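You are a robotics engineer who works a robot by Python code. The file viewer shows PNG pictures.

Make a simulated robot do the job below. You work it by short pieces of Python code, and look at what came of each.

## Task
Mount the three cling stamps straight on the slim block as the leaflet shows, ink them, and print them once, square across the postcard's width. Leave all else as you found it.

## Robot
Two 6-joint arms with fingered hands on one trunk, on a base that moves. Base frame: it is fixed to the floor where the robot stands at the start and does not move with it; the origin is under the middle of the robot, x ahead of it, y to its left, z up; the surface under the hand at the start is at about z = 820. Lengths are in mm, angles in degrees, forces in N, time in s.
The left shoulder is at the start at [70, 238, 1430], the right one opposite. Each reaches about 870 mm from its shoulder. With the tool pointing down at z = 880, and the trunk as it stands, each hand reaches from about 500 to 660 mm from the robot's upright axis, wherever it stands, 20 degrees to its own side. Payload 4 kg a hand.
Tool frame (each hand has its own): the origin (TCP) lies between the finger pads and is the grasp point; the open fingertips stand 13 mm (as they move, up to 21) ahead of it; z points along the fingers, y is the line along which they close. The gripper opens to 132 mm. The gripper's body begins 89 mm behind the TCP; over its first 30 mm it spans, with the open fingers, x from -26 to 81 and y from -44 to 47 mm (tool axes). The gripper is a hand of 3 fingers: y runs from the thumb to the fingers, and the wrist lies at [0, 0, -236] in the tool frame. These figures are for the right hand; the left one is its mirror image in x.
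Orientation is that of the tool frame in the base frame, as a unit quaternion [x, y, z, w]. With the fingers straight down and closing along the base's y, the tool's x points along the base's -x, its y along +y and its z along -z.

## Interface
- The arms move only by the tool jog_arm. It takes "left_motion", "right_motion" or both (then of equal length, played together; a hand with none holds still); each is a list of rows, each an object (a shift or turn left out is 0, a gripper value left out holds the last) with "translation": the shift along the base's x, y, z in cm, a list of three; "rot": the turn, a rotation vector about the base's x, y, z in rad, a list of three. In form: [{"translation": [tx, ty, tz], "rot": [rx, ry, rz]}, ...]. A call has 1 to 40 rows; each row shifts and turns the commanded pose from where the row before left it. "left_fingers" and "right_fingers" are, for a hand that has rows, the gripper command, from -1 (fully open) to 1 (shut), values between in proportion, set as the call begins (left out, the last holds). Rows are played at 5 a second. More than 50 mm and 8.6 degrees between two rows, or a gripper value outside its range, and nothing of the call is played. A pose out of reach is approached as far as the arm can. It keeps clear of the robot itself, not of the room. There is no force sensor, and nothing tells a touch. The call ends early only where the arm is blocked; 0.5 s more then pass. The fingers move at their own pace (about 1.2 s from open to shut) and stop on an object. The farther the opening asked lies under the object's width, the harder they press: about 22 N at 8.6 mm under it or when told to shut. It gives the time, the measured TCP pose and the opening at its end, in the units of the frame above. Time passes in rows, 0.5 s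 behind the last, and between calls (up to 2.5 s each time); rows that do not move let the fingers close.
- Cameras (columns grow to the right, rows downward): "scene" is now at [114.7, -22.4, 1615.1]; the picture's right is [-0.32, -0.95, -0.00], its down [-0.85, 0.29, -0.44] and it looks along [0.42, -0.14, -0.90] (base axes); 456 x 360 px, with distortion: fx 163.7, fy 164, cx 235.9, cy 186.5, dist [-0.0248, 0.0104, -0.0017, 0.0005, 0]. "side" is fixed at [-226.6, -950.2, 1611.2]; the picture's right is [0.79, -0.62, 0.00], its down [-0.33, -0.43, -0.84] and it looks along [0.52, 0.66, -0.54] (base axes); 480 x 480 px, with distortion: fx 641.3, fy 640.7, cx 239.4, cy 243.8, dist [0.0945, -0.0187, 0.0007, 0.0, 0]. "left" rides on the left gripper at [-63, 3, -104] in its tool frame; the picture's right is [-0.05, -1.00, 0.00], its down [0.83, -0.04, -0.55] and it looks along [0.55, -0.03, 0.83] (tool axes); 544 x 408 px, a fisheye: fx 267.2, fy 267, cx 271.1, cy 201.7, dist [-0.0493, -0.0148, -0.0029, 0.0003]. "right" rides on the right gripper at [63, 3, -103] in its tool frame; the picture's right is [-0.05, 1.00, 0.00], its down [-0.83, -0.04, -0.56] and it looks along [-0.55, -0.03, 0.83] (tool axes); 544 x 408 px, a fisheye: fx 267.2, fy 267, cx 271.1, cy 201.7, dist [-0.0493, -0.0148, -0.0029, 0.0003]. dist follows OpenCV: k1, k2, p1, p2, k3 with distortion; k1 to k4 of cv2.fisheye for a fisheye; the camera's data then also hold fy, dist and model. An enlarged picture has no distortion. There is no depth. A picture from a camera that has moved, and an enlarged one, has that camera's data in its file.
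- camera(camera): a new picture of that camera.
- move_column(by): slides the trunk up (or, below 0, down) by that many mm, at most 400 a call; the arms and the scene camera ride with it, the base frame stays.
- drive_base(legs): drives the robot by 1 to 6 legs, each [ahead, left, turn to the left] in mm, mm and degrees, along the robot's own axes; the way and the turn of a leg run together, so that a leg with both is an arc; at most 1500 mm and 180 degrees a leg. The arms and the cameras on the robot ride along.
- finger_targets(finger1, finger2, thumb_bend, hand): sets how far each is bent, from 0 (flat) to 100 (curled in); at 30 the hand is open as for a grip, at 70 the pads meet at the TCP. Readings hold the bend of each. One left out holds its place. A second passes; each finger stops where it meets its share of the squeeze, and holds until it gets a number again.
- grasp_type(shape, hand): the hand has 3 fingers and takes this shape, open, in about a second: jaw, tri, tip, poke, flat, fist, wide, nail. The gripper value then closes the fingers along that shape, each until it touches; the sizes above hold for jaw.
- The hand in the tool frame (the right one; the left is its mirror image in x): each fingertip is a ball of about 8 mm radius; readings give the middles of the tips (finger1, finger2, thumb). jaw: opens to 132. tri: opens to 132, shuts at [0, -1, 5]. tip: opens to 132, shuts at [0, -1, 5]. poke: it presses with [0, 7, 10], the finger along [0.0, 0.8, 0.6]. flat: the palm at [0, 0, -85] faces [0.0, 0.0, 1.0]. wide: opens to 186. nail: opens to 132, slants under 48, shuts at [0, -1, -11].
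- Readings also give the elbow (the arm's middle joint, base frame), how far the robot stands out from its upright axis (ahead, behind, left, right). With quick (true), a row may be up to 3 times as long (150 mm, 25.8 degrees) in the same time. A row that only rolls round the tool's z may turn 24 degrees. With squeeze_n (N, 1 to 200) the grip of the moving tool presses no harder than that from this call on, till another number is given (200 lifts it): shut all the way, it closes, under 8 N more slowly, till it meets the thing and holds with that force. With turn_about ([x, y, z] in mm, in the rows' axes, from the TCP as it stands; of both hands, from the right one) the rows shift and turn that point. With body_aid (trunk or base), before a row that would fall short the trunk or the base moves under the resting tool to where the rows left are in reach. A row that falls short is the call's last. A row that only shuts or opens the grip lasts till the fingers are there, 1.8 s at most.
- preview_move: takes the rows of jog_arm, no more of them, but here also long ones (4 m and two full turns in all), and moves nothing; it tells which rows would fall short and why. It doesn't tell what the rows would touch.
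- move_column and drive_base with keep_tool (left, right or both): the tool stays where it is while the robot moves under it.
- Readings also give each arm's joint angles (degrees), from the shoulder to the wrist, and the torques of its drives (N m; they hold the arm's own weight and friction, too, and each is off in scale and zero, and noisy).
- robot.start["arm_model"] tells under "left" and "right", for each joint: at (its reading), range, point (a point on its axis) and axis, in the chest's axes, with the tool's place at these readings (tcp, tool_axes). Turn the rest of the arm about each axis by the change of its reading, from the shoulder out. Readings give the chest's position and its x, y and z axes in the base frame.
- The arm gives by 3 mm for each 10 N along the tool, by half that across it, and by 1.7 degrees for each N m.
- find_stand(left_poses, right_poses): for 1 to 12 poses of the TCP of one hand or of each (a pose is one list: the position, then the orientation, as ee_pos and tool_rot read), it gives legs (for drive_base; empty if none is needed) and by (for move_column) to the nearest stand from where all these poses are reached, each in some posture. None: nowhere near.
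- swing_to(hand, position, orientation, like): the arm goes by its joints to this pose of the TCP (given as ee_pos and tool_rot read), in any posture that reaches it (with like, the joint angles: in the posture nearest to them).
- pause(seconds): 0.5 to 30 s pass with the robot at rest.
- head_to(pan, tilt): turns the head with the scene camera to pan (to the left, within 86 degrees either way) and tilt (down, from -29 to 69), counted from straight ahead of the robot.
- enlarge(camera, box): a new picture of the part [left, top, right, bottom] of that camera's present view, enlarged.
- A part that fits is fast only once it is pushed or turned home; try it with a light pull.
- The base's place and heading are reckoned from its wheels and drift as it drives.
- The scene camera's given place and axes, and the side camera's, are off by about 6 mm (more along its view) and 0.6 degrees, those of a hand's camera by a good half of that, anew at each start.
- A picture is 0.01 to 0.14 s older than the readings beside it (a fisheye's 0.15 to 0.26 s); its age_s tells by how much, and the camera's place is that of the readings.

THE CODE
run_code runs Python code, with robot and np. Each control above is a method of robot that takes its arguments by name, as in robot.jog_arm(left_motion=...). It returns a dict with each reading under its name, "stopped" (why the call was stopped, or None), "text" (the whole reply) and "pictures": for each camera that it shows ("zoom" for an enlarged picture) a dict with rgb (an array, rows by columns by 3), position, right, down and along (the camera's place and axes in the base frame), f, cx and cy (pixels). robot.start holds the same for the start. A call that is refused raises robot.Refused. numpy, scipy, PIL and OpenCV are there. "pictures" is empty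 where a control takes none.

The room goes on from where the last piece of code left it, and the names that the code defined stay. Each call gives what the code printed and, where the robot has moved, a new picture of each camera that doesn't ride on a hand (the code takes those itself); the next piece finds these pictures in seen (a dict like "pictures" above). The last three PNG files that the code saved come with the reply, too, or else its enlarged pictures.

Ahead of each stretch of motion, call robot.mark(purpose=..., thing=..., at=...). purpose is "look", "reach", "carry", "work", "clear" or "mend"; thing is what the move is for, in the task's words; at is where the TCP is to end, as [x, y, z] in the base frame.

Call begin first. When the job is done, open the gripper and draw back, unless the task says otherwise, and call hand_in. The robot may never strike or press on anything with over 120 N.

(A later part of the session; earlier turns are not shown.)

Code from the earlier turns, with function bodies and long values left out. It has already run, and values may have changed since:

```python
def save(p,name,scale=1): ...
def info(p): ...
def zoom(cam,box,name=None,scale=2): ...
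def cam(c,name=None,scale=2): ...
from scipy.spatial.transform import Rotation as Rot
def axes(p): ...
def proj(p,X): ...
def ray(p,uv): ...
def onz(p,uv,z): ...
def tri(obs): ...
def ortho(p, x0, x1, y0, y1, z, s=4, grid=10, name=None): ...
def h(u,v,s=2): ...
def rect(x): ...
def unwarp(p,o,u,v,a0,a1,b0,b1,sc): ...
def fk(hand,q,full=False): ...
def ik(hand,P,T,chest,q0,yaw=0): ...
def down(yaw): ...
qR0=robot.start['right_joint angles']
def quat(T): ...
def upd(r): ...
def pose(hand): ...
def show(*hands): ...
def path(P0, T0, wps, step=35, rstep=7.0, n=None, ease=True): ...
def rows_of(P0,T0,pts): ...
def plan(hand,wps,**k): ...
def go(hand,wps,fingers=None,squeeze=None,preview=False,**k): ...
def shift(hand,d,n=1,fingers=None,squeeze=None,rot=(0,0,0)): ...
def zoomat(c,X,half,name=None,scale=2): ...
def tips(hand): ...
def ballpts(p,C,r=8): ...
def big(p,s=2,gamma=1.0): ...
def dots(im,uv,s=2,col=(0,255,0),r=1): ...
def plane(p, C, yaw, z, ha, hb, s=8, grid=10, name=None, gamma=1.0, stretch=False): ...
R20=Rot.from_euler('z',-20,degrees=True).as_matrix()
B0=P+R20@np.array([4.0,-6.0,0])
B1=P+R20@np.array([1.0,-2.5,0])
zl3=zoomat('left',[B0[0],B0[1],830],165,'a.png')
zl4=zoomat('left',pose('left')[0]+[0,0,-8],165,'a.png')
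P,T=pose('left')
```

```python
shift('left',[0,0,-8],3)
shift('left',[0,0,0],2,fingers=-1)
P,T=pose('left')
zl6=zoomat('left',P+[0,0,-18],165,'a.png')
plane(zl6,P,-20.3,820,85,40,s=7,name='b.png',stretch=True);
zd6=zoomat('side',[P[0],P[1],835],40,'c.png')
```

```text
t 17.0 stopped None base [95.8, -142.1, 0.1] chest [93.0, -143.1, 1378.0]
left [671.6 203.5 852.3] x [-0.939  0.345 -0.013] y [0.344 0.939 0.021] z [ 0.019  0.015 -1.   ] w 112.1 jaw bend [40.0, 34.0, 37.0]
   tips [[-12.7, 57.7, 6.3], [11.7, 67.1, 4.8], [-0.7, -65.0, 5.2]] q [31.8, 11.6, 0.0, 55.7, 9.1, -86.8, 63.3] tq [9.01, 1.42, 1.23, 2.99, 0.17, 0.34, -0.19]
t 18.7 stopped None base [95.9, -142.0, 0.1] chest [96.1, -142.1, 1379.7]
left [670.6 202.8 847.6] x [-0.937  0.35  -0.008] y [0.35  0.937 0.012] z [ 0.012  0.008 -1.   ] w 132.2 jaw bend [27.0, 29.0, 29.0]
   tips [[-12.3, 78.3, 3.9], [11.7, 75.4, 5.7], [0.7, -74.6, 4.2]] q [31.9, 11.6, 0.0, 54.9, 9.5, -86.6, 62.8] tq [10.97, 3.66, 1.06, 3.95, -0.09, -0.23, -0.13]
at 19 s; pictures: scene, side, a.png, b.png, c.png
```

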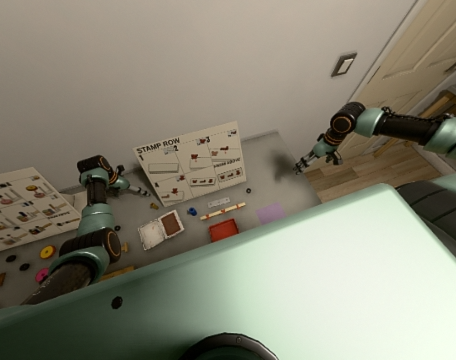

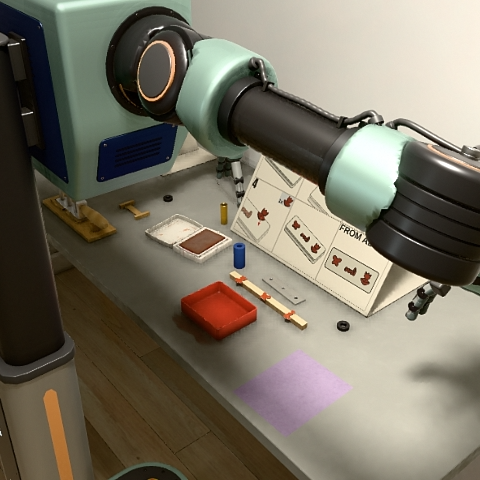

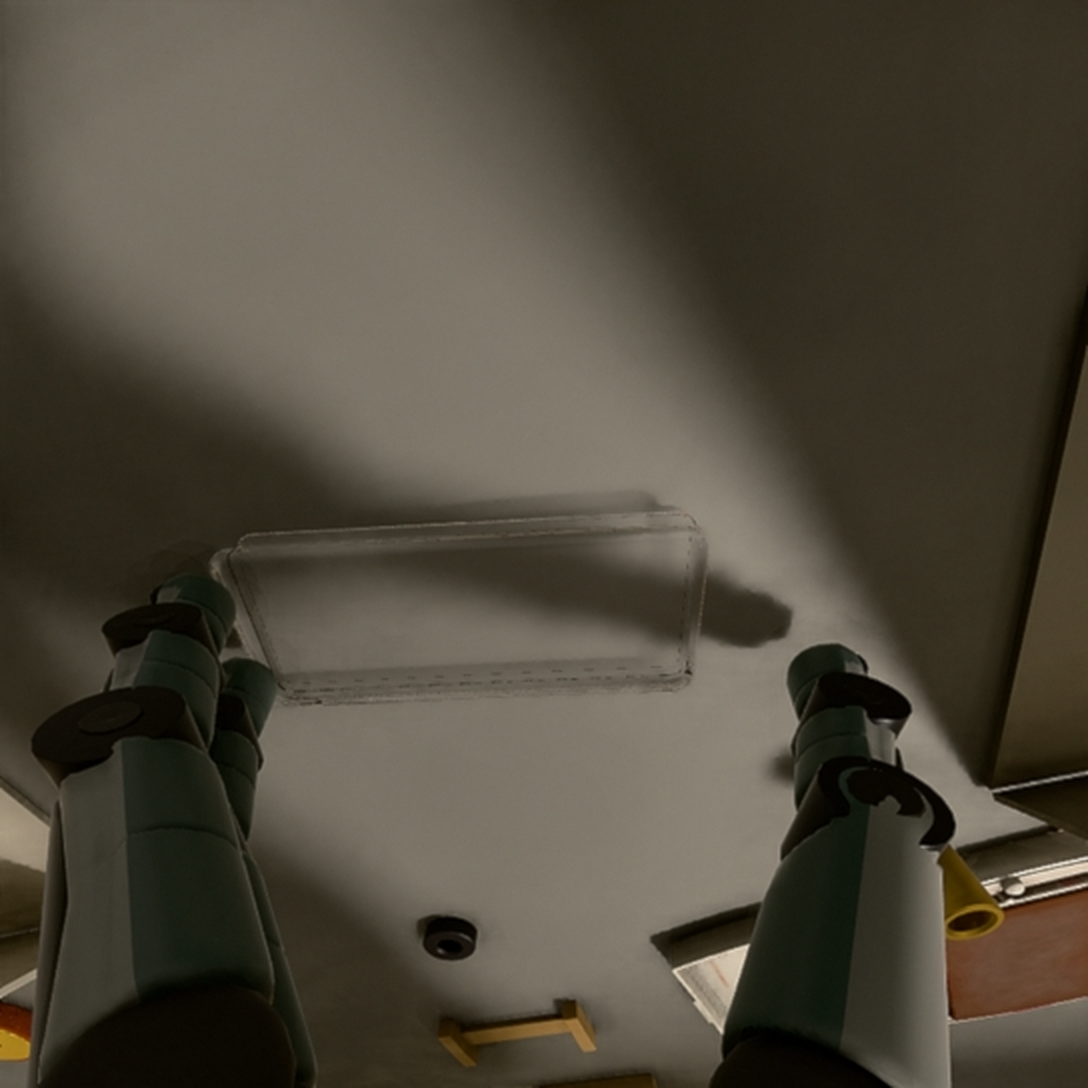

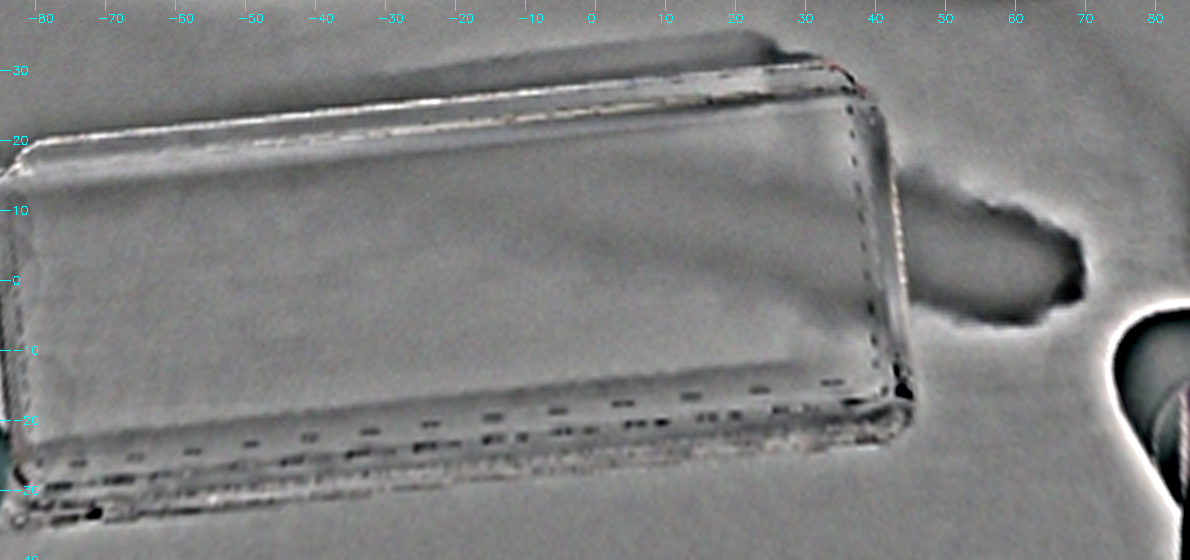

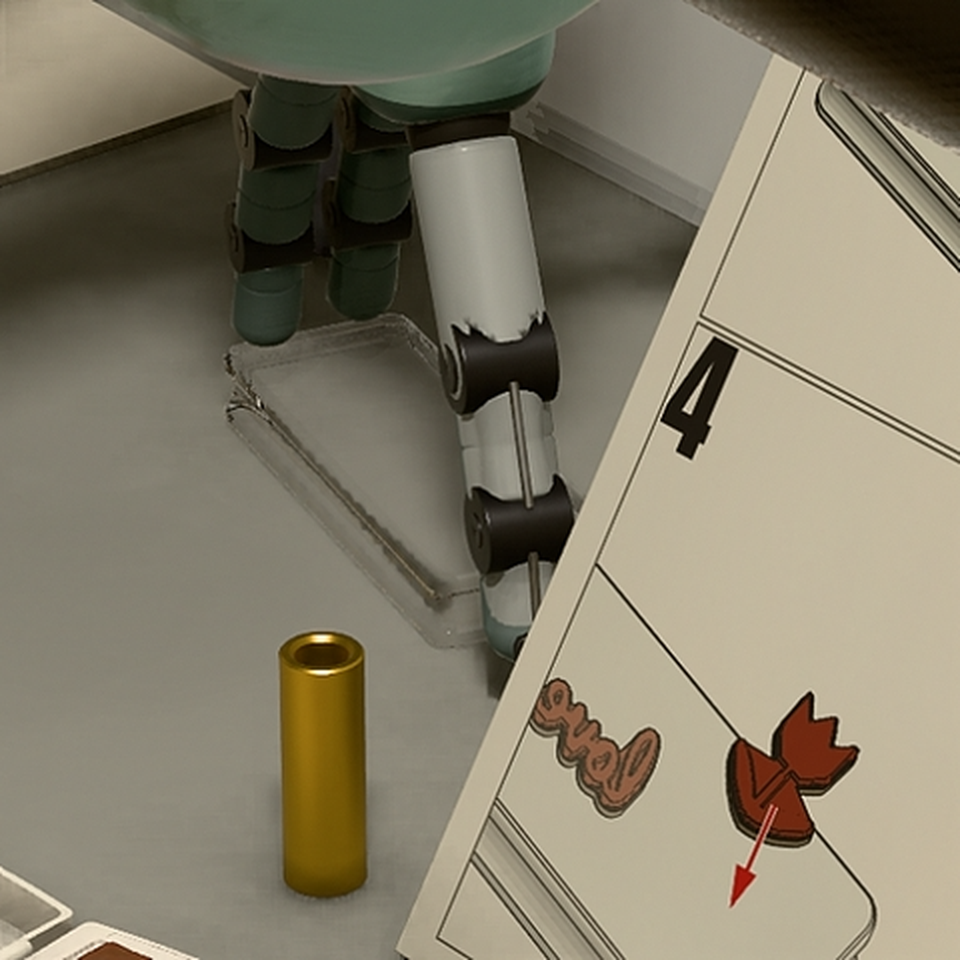

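```python
P,T=pose('left')
R203=Rot.from_euler('z',-20.3,degrees=True).as_matrix()
B2=P+R203@np.array([2.0,19.0,0]); B2[2]=853
robot.mark(purpose='mend',thing='slim block',at=[B2[0],B2[1],834.5])
Pc=np.array([669.5,203.5,846.1]); Tc=down(-20.3)
rows=rows_of(Pc,Tc,path(Pc,Tc,[(Pc+[0,0,9],None),(B2+[0,0,3],down(-14.6)),(B2,None)],step=9,rstep=3))
upd(robot.jog_arm(left_motion=rows)); show('left')
P,T=pose('left')
zl7=zoomat('left',P+[0,0,-22],165,'a.png')
plane(zl7,P,-14.6,820,85,40,s=7,name='b.png',stretch=True);
```

```text
t 20.1 stopped None base [95.9, -142.0, 0.1] chest [96.6, -141.6, 1379.7]
left [679.7 220.6 854. ] x [-0.967  0.254 -0.004] y [ 0.254  0.967 -0.003] z [ 0.003 -0.004 -1.   ] w 132.2 jaw bend [30.0, 30.0, 30.0]
   tips [[-11.9, 74.3, 6.0], [11.7, 74.0, 4.3], [0.7, -74.6, 4.2]] q [35.3, 13.2, 0.0, 49.9, 11.0, -85.7, 66.8] tq [13.45, 3.22, 1.04, 5.2, -0.26, 0.01, -0.15]
at 20 s; pictures: scene, side, a.png, b.png
```

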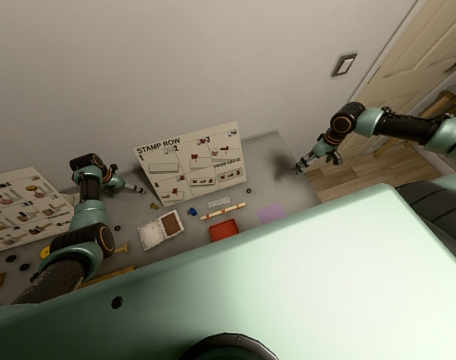

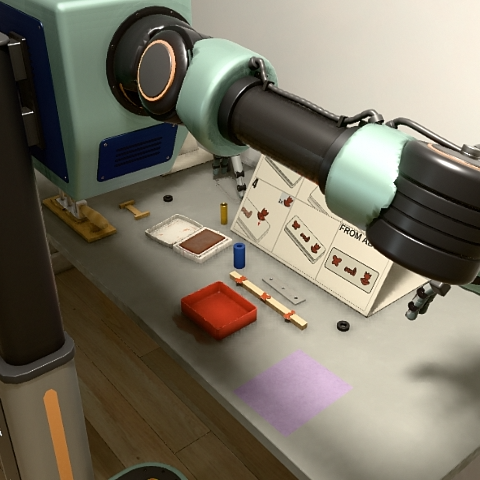

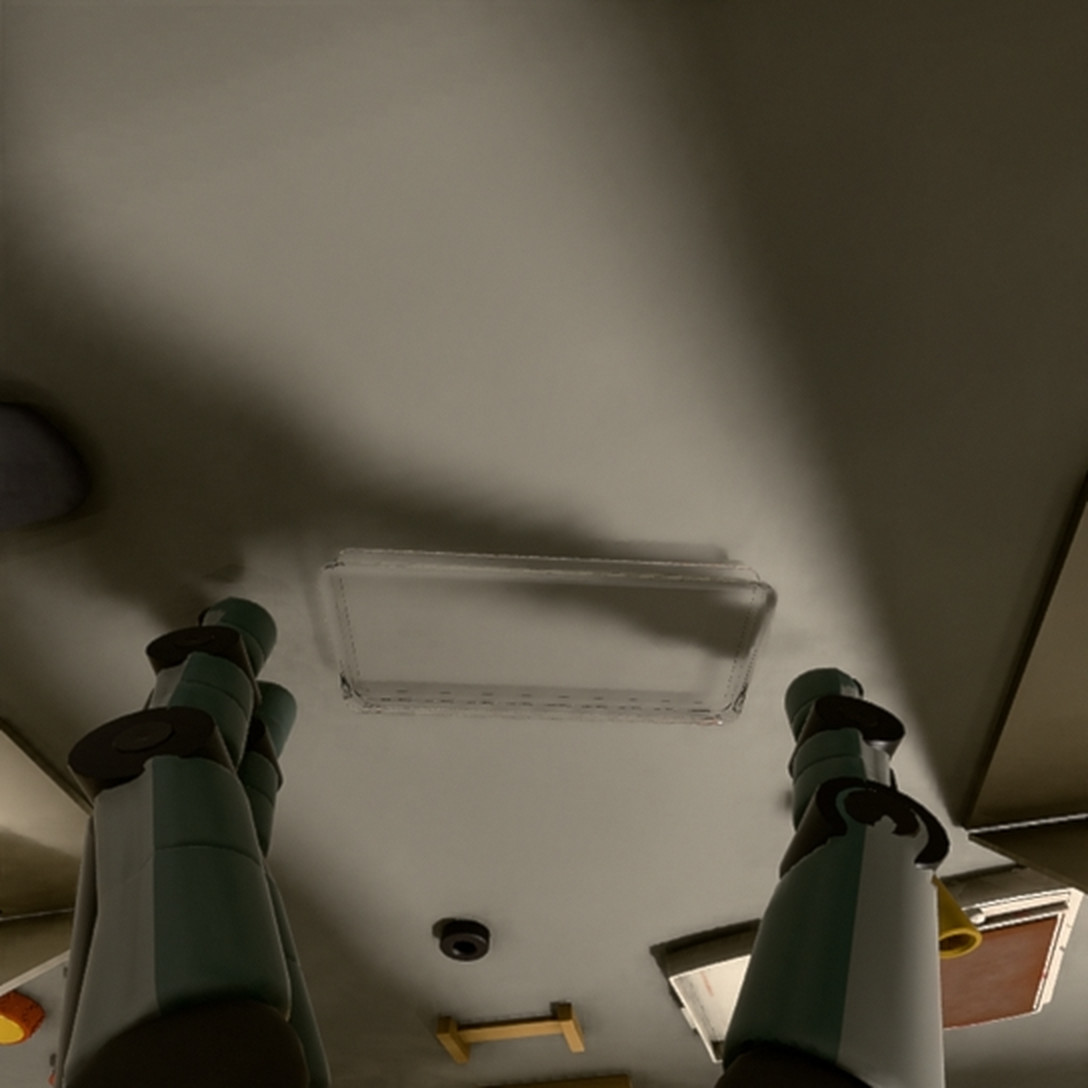

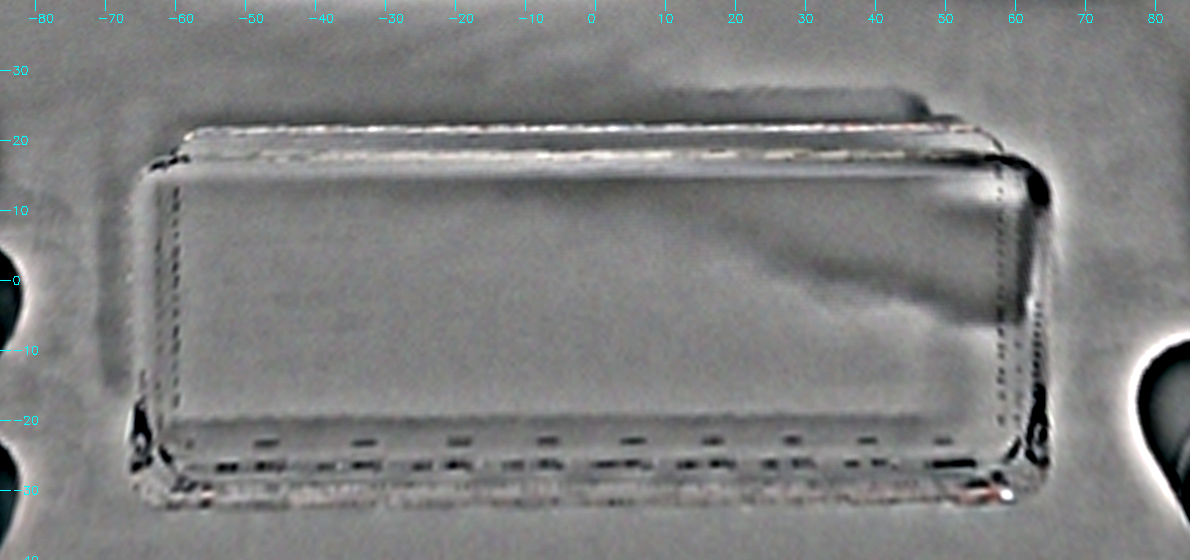

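```python
P,T=pose('left')
R146=Rot.from_euler('z',-14.6,degrees=True).as_matrix()
B3=P+R146@np.array([-0.8,-1.5,0]); B3[2]=834.0
go('left',[(B3+[0,0,9],down(-14.6)),(B3,None)],step=7)
shift('left',[0,0,0],1,fingers=-0.6,squeeze=14)
P,T=pose('left')
zl8=zoomat('left',P+[0,0,-8],165,'a.png')
plane(zl8,P,-14.6,828,85,40,s=7,name='b.png',gamma=.6);
zd8=zoomat('side',[P[0],P[1],835],40,'c.png')
```

```text
t 21.7 stopped None base [95.9, -142.0, 0.1] chest [96.4, -142.1, 1380.3]
left [678.5 218.8 834. ] x [-0.967  0.254 -0.004] y [0.254 0.967 0.001] z [ 0.004 -0.001 -1.   ] w 132.2 jaw bend [30.0, 30.0, 30.0]
   tips [[-11.9, 74.3, 6.0], [11.7, 74.0, 4.3], [0.7, -74.6, 4.2]] q [36.0, 12.6, 0.0, 45.0, 10.4, -81.6, 66.3] tq [13.53, 2.94, 1.22, 4.96, -0.23, 0.09, -0.09]
t 22.4 stopped None base [95.9, -142.0, 0.1] chest [96.2, -142.3, 1380.3]
left [678.6 218.3 834.4] x [-0.967  0.254 -0.004] y [0.254 0.967 0.001] z [ 0.004 -0.001 -1.   ] w 120.4 jaw bend [34.0, 34.0, 34.0]
   tips [[-12.3, 68.2, 6.1], [12.3, 66.8, 6.1], [0.2, -66.5, 5.2]] q [36.0, 12.6, 0.0, 45.1, 10.4, -81.6, 66.3] tq [12.49, 3.39, 1.06, 4.78, -0.11, -0.13, -0.2]
at 22 s; pictures: scene, side, a.png, b.png, c.png
```

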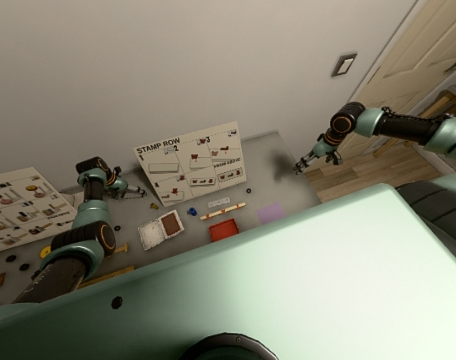

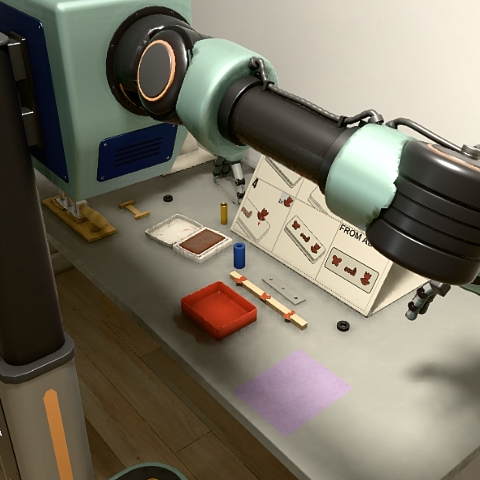

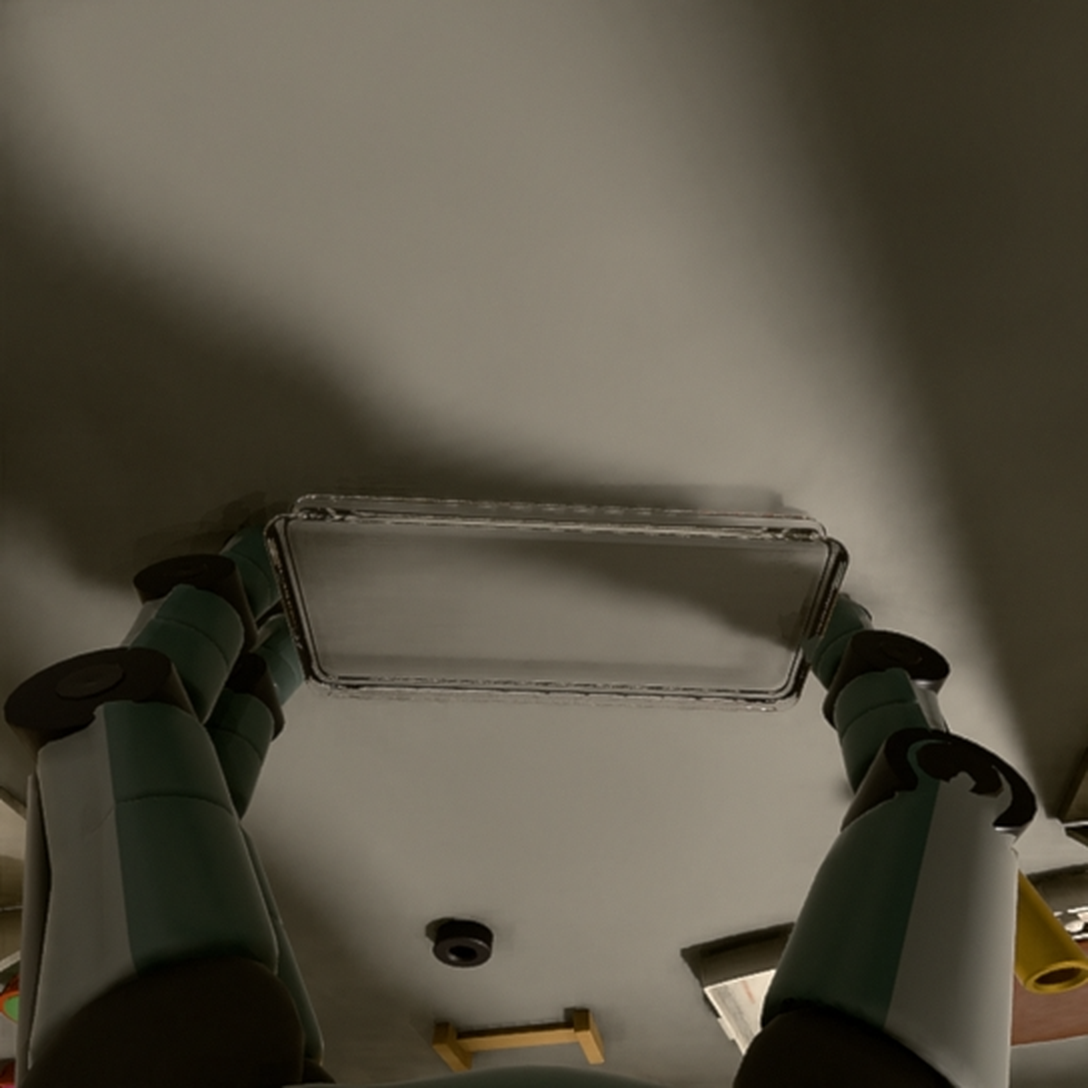

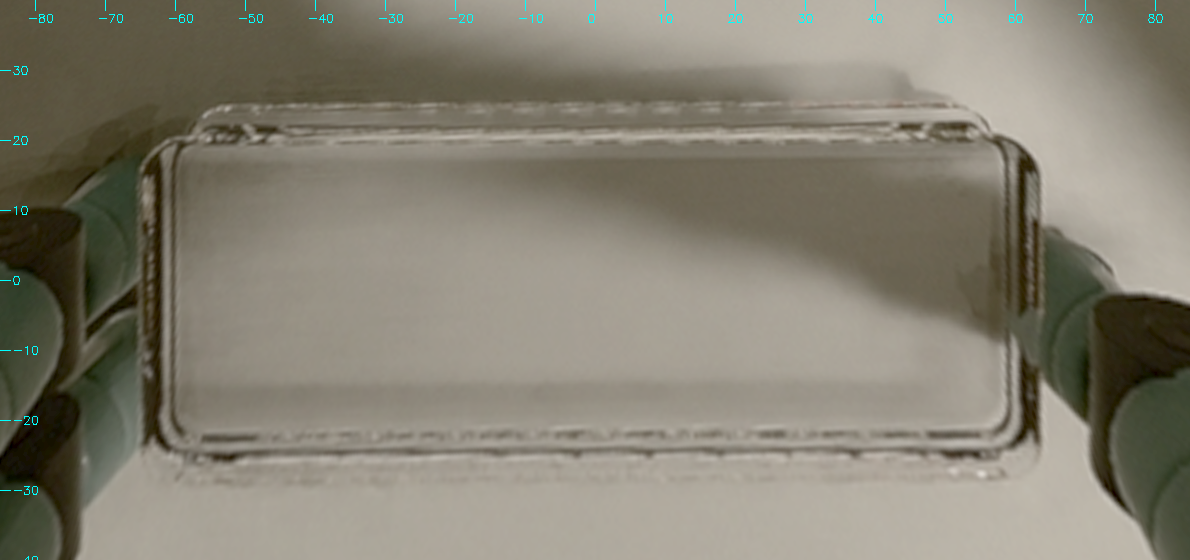

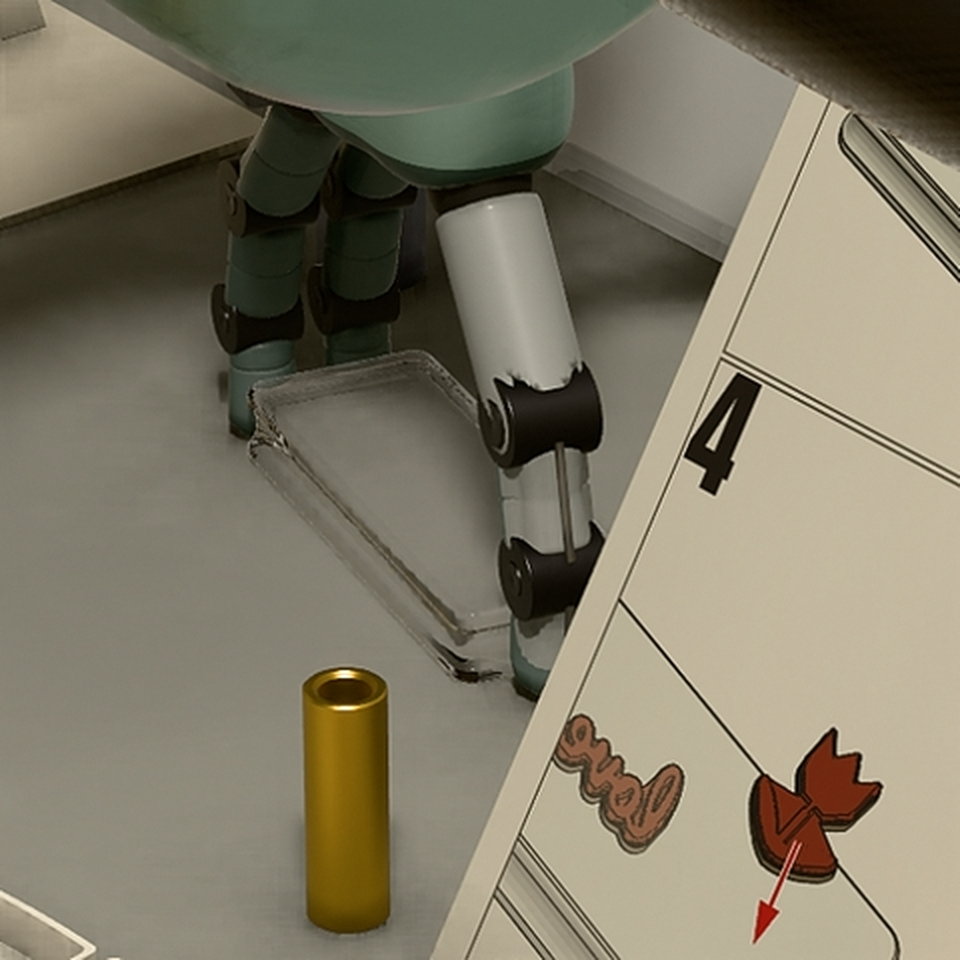

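```python
robot.mark(purpose='carry',thing='slim block',at=[330,60,835])
shift('left',[0,0,18],3)
P,T=pose('left')
zl9=zoomat('left',P+[0,0,-8],165)
plane(zl9,P,-14.6,P[2]-6.4,85,40,s=7,name='b.png',gamma=.6);
zd9=zoomat('side',[P[0],P[1],845],40,'c.png')
zs9=zoomat('scene',[P[0],P[1],845],30,'a.png')
```

```text
t 23.4 stopped None base [95.9, -142.0, 0.1] chest [96.6, -141.9, 1380.3]
left [677.9 220.1 851.4] x [-0.967  0.254 -0.004] y [0.254 0.967 0.001] z [ 0.004 -0.001 -1.   ] w 117.6 jaw bend [35.0, 35.0, 35.0]
   tips [[-12.3, 66.2, 6.1], [11.3, 65.6, 6.3], [0.0, -66.3, 4.2]] q [34.9, 13.1, 0.0, 50.2, 10.9, -85.5, 66.9] tq [14.22, 4.26, 0.77, 5.23, -0.16, -0.11, -0.19]
at 23 s; pictures: scene, side, b.png, c.png, a.png
```

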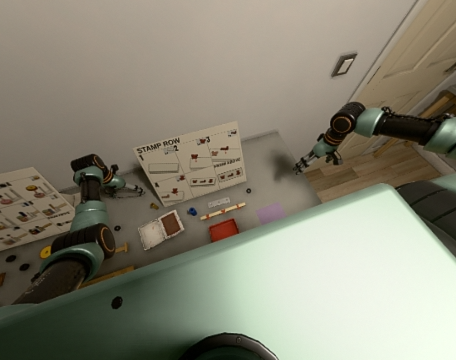

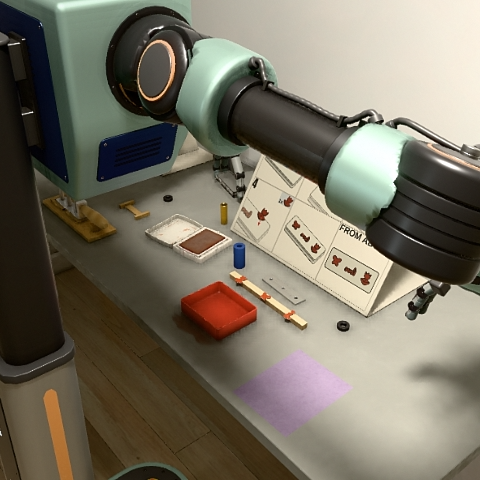

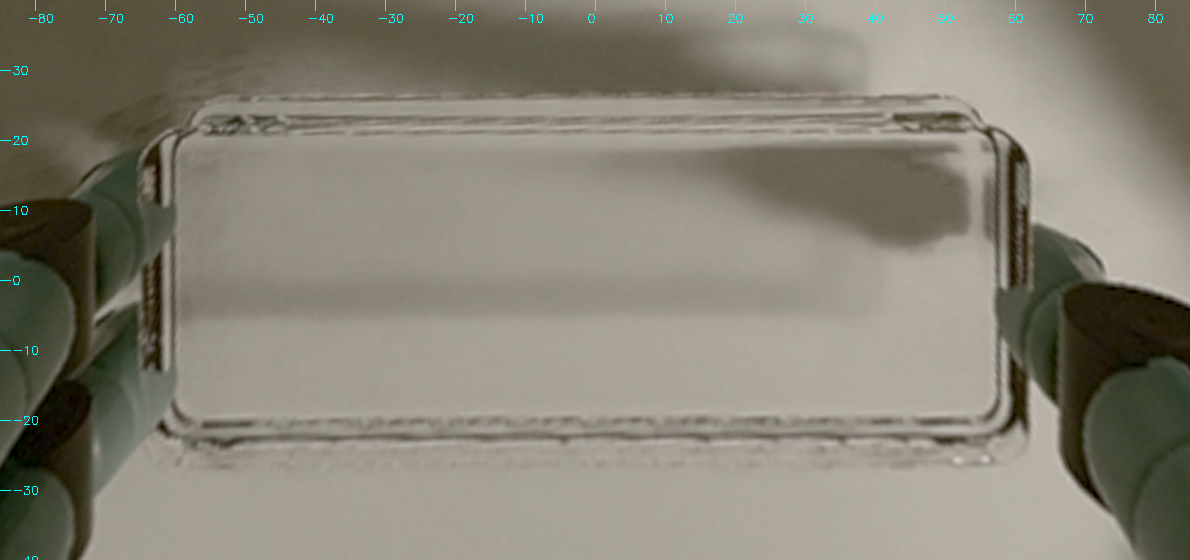

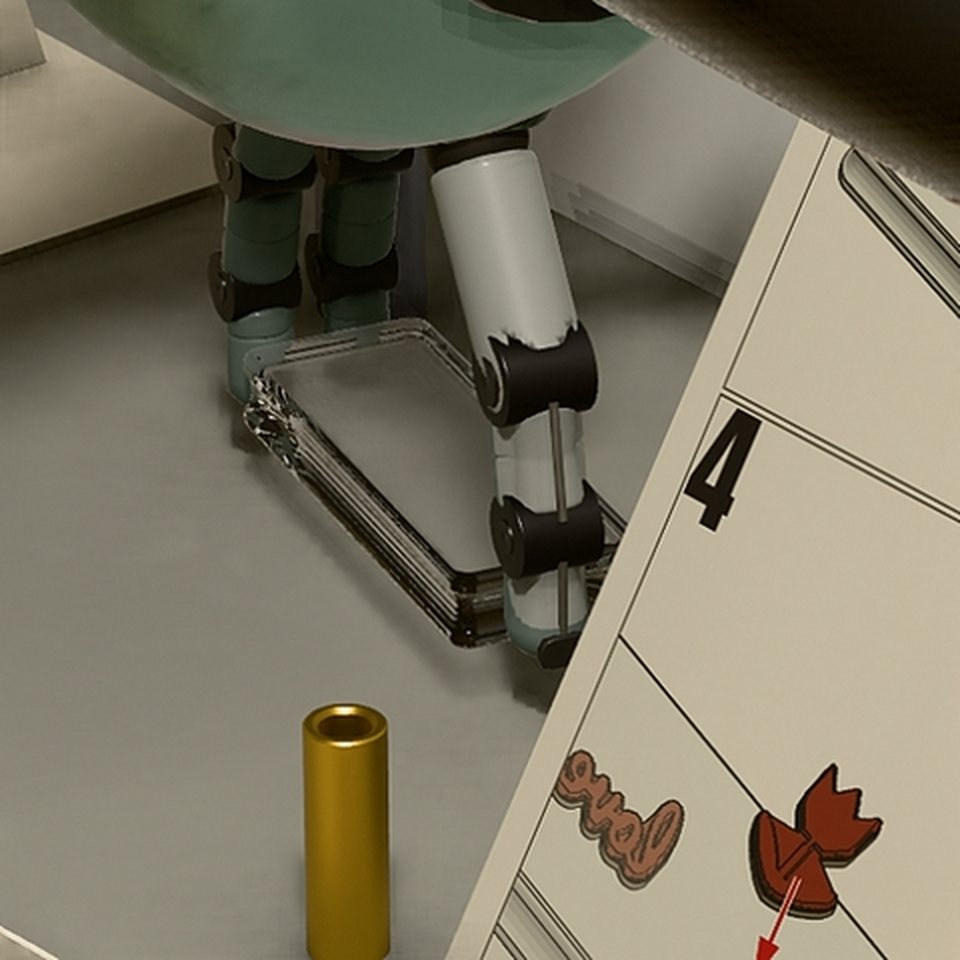

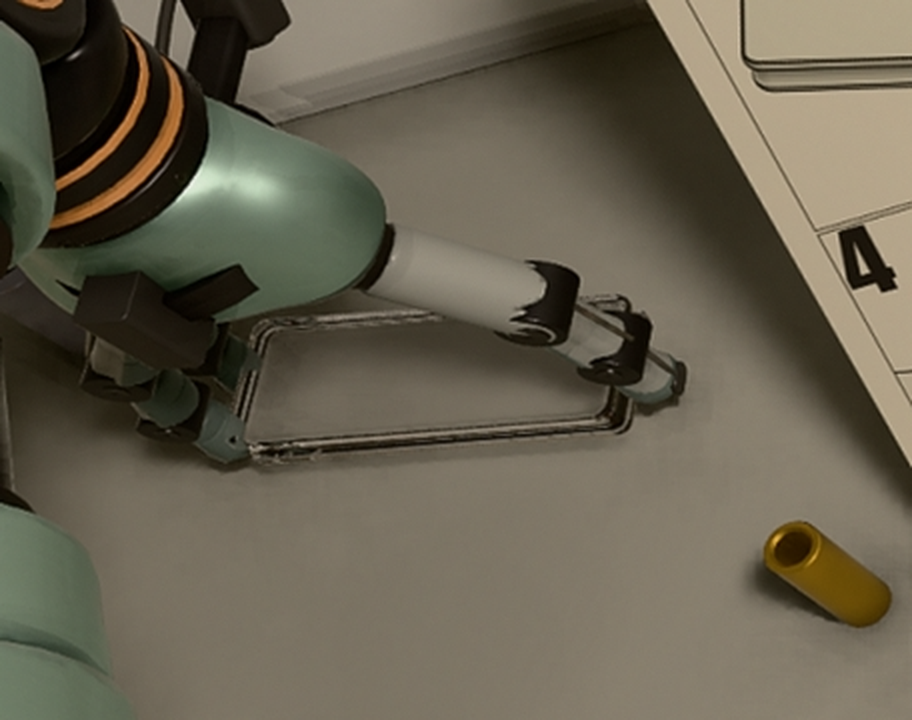

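```python
P,T=pose('left')
go('left',[(P+[-6,0,30],None),([620,222,905],down(-18))],step=25)
upd(robot.drive_base(legs=[[-96,0,0]])); show('left','right')
P,T=pose('left')
zl10=zoomat('left',P+[0,0,-8],165)
plane(zl10,P,-18,P[2]-6.4,85,40,s=7,name='b.png',gamma=.6);
go('left',[([440,150,900],down(-24)),([322,52,870],down(-30)),([320,50,835],None)],preview=True)
```

```text
t 24.9 stopped None base [95.9, -142.0, 0.1] chest [96.1, -141.8, 1380.3]
left [620.2 219.7 903.6] x [-0.95   0.312 -0.   ] y [ 0.312  0.95  -0.002] z [-0.    -0.002 -1.   ] w 117.6 jaw bend [35.0, 35.0, 35.0]
   tips [[-12.3, 66.2, 6.1], [11.3, 65.6, 6.3], [0.0, -66.3, 4.2]] q [21.7, 17.8, 0.0, 79.3, 17.0, -101.4, 68.5] tq [11.62, 4.49, 1.26, 5.12, -0.23, -0.08, -0.19]
t 26.6 stopped None base [-1.6, -143.1, -0.1] chest [-0.9, -140.7, 1380.5]
left [525.6 219.  905.5] x [-0.949  0.314  0.002] y [0.314 0.949 0.002] z [-0.002  0.002 -1.   ] w 117.6 jaw bend [35.0, 35.0, 35.0]
   tips [[-12.3, 66.2, 6.1], [11.3, 65.6, 6.3], [0.0, -66.3, 4.2]] q [21.8, 17.7, 0.0, 79.1, 16.6, -101.5, 68.5] tq [11.36, 4.31, 1.13, 5.13, -0.26, 0.02, -0.14]
right [ 364.8 -596.5 1000.2] x [-1.    -0.     0.002] y [0.    1.    0.004] z [-0.002  0.004 -1.   ] w 131.8 jaw bend [30.0, 30.0, 30.0]
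   tips [[11.9, 74.4, 5.1], [-11.6, 73.9, 5.0], [-0.5, -75.1, 4.0]] q [-23.2, 86.3, 0.0, 114.7, 76.7, -70.6, -63.8] tq [7.8, 9.55, 0.62, 1.46, 0.09, -0.09, -0.04]
10 rows: left hand would fall short: row 8 (row 8: the arm would meet the robot's body; short by 15.0 mm and 1.0 degrees; the last pose is in reach with the trunk moved by 50.0 mm; with body_aid the robot looks for a place from which the rows are in reach)
left fingertips at the last pose, as now bent (base frame): [[363.0, 102.0, 829.0], [342.0, 114.0, 829.0], [286.0, -7.0, 830.0]]
at 27 s; pictures: scene, side, b.png
```

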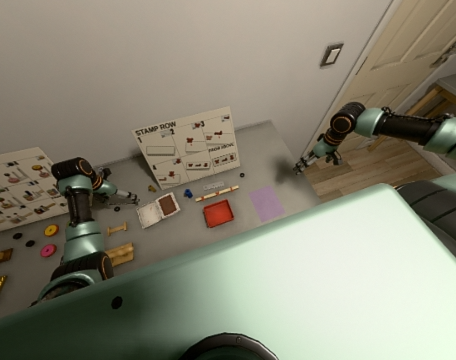

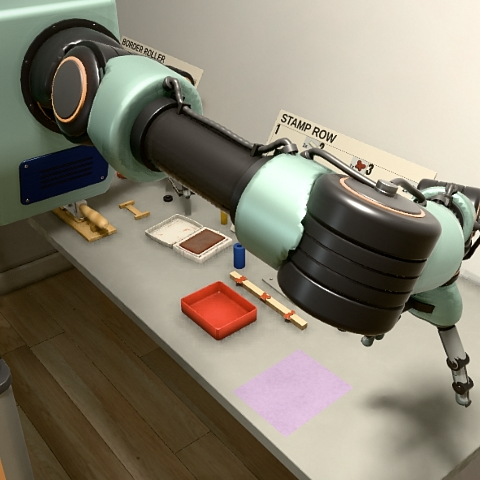

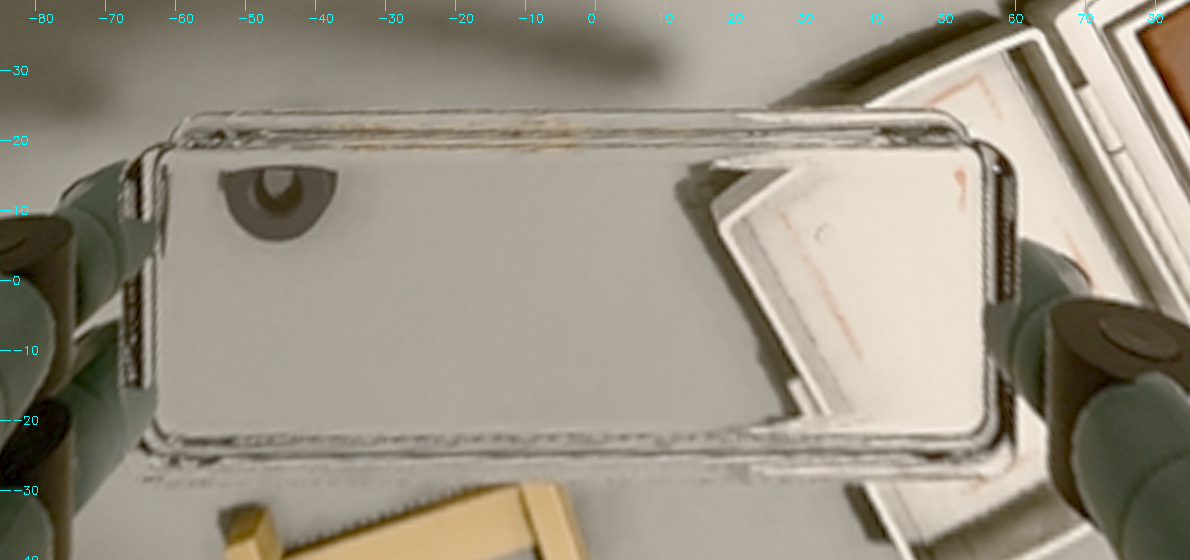

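```python
r=robot.camera(camera='left'); print([k for k in r.keys()])
upd(robot.move_column(by=50)); show('left')
W=[([440,150,925],down(-24)),([326,58,872],down(-30)),([322,54,843],None)]
r=go('left',W,preview=True)
if 'fall short' not in r['text']:
    go('left',W)
    P,T=pose('left')
    pl2=cam('left','a.png')
```

```text
['stopped', 'text', 'taken', 'pictures']
t 27.9 stopped None base [-1.4, -143.2, -0.1] chest [1.7, -142.8, 1429.3]
left [526.4 219.5 954.4] x [-0.949  0.314  0.004] y [0.314 0.949 0.001] z [-0.004  0.003 -1.   ] w 118.0 jaw bend [35.0, 35.0, 35.0]
   tips [[-12.3, 66.2, 6.1], [12.4, 65.5, 6.3], [0.0, -66.3, 4.2]] q [21.8, 17.6, 0.0, 79.2, 16.6, -101.5, 68.5] tq [11.08, 4.88, 0.88, 5.78, -0.11, -0.06, -0.09]
10 rows: every row is in reach
left fingertips at the last pose, as now bent (base frame): [[364.0, 105.0, 838.0], [343.0, 116.0, 838.0], [287.0, -3.0, 839.0]]
t 30.2 stopped None base [-1.4, -143.2, -0.1] chest [-0.6, -142.9, 1429.6]
left [321.1  54.4 844. ] x [-0.868  0.497  0.003] y [ 0.497  0.868 -0.003] z [-0.004 -0.001 -1.   ] w 118.0 jaw bend [35.0, 35.0, 35.0]
   tips [[-12.3, 66.2, 6.1], [12.4, 65.5, 6.3], [0.0, -66.3, 4.2]] q [-16.8, -8.8, 0.0, 105.6, -8.4, -88.7, 57.9] tq [2.58, -1.51, 1.0, 5.94, -0.13, 0.02, -0.12]
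at 30 s; pictures: scene, side, a.png
```

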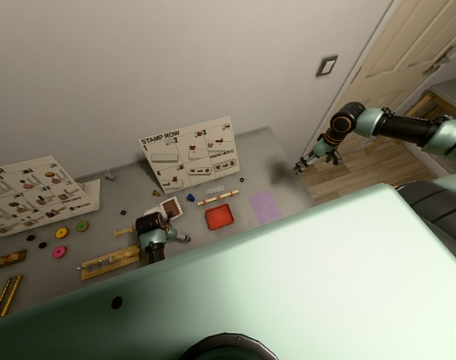

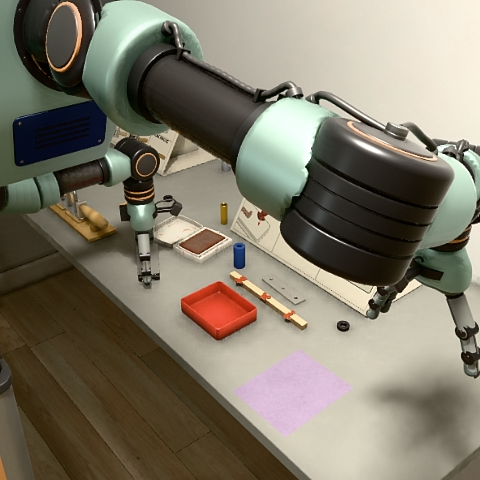

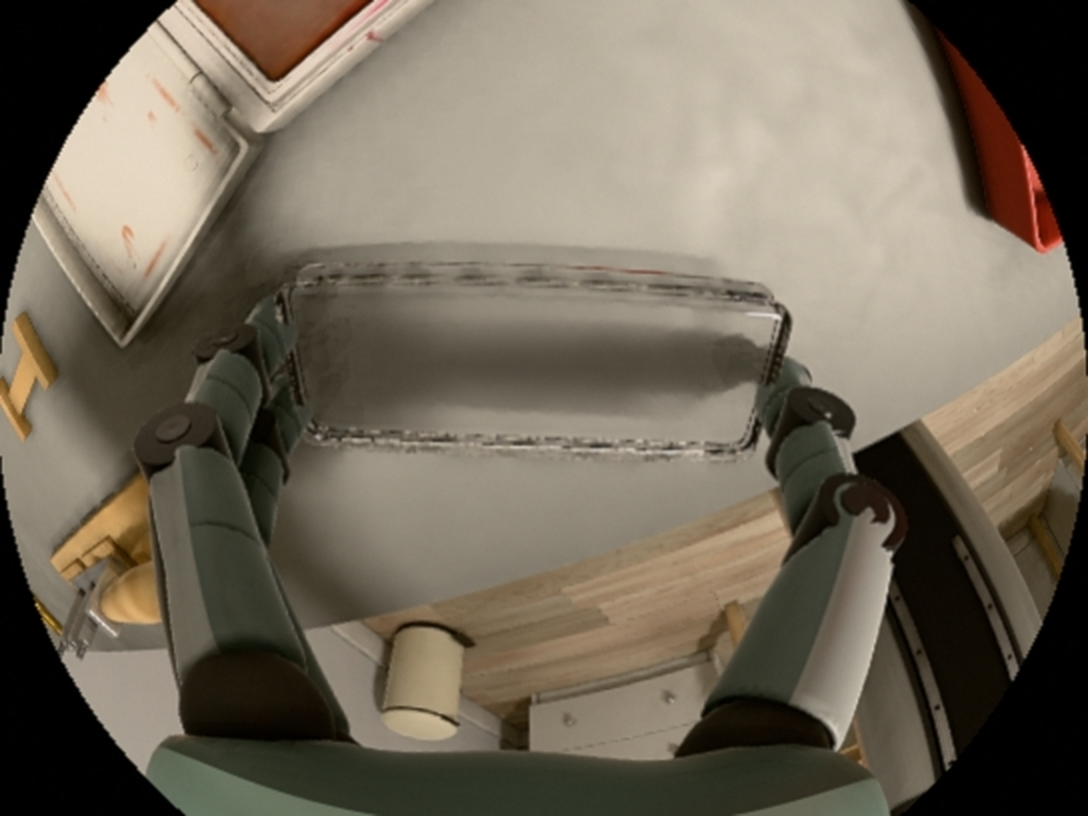

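```python
shift('left',[0,0,-9.3],3)
robot.mark(purpose='clear',thing='slim block',at=[400,180,1010])
shift('left',[0,0,0],1,fingers=-1)
P,T=pose('left'); M0=P.copy()
zl11=zoomat('left',P+[0,0,-8],165)
plane(zl11,P,-30,820,85,40,s=7,name='b.png',stretch=True);
W=[(P+[0,0,25],None),(P+[20,25,80],None),([400,180,1010],down(-10))]
r=go('left',W,preview=True)
```

```text
t 31.1 stopped None base [-1.4, -143.2, -0.1] chest [-0.9, -143.0, 1429.6]
left [319.9  54.1 834.3] x [-0.868  0.497  0.001] y [ 0.497  0.868 -0.004] z [-0.003 -0.003 -1.   ] w 118.0 jaw bend [35.0, 35.0, 35.0]
   tips [[-12.3, 66.2, 6.1], [12.4, 65.5, 6.3], [0.0, -66.3, 4.2]] q [-16.7, -8.5, 0.0, 103.9, -8.0, -87.0, 58.3] tq [2.82, -1.26, 0.99, 5.16, -0.15, 0.05, -0.1]
t 32.3 stopped None base [-1.4, -143.2, -0.1] chest [-0.9, -143.2, 1429.6]
left [320.2  54.  834.1] x [-0.868  0.497  0.001] y [ 0.497  0.868 -0.002] z [-0.002 -0.001 -1.   ] w 131.8 jaw bend [30.0, 30.0, 30.0]
   tips [[-12.5, 72.8, 6.1], [12.4, 73.8, 6.0], [-0.2, -74.5, 4.1]] q [-16.7, -8.5, 0.0, 103.8, -8.0, -86.9, 58.3] tq [2.64, -1.06, 0.99, 5.08, -0.24, -0.03, -0.11]
9 rows: every row is in reach
left fingertips at the last pose, as now bent (base frame): [[425.0, 251.0, 1005.0], [402.0, 255.0, 1005.0], [387.0, 106.0, 1006.0]]
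at 32 s; pictures: scene, side, b.png
```

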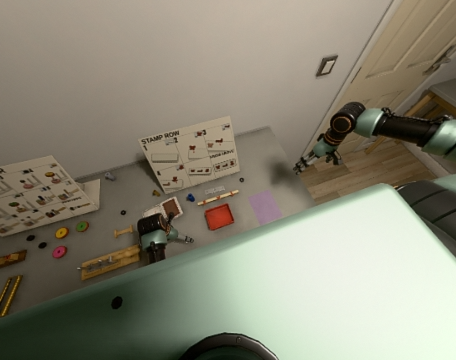

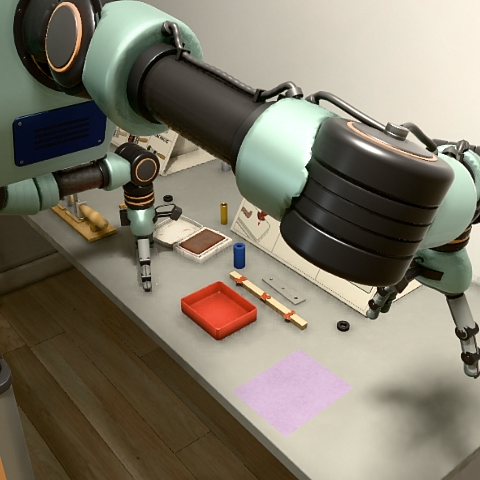

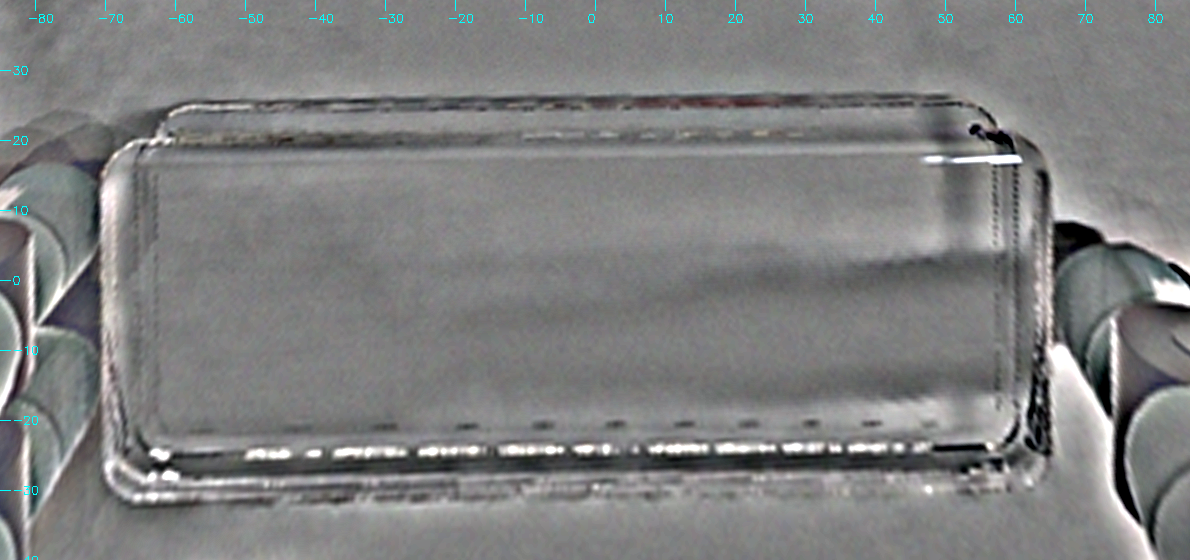

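```python
go('left',W)
robot.mark(purpose='reach',thing='butterfly stamp',at=[452,-183,850])
upd(robot.drive_base(legs=[[0,415,0]])); show('left','right')
upd(robot.grasp_type(shape='nail',hand='right')); show('right')
pr2=cam('right','a.png')
```

```text
t 34.5 stopped None base [-1.4, -143.2, -0.1] chest [1.1, -141.4, 1429.3]
left [ 400.6  179.7 1008.2] x [-0.984  0.177  0.   ] y [0.177 0.984 0.   ] z [ 0.  0. -1.] w 131.8 jaw bend [30.0, 30.0, 30.0]
   tips [[-11.9, 74.5, 5.7], [12.4, 73.8, 6.0], [-0.2, -74.5, 4.1]] q [1.0, 24.2, 0.0, 116.2, 26.9, -114.6, 91.4] tq [5.46, 5.24, 0.86, 4.26, -0.19, 0.05, -0.14]
t 37.2 stopped None base [1.8, 260.8, -0.2] chest [2.9, 260.9, 1429.2]
left [ 402.2  581.7 1008.7] x [-0.983  0.183 -0.002] y [0.183 0.983 0.002] z [ 0.002  0.002 -1.   ] w 131.8 jaw bend [30.0, 30.0, 30.0]
   tips [[-11.9, 74.5, 5.7], [12.4, 73.8, 6.0], [-0.2, -74.5, 4.1]] q [1.0, 24.1, 0.0, 116.2, 26.8, -114.6, 91.3] tq [6.47, 5.14, 1.11, 4.38, -0.31, -0.13, -0.14]
right [ 367.2 -194.7 1050.3] x [-1.     0.006  0.002] y [0.006 1.    0.004] z [-0.002  0.004 -1.   ] w 131.8 jaw bend [30.0, 30.0, 30.0]
   tips [[11.9, 74.4, 5.1], [-11.6, 73.9, 5.0], [-0.5, -75.1, 4.0]] q [-22.5, 85.3, 0.0, 114.7, 76.1, -71.6, -64.0] tq [7.65, 9.86, 0.59, 1.3, 0.14, -0.02, -0.03]
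t 38.1 stopped None base [1.9, 261.2, -0.1] chest [1.0, 263.8, 1429.9]
right [ 366.5 -190.4 1049.8] x [-1.     0.006  0.002] y [0.006 1.    0.002] z [-0.002  0.002 -1.   ] w 131.8 nail bend [30.0, 30.0, 30.0]
   tips [[11.9, 74.4, 5.1], [-11.6, 73.9, 5.0], [-0.5, -75.1, 4.0]] q [-22.5, 85.3, 0.0, 114.7, 76.2, -71.6, -64.0] tq [7.21, 9.35, 0.55, 1.35, 0.01, -0.03, 0.06]
at 38 s; pictures: scene, side, a.png
```

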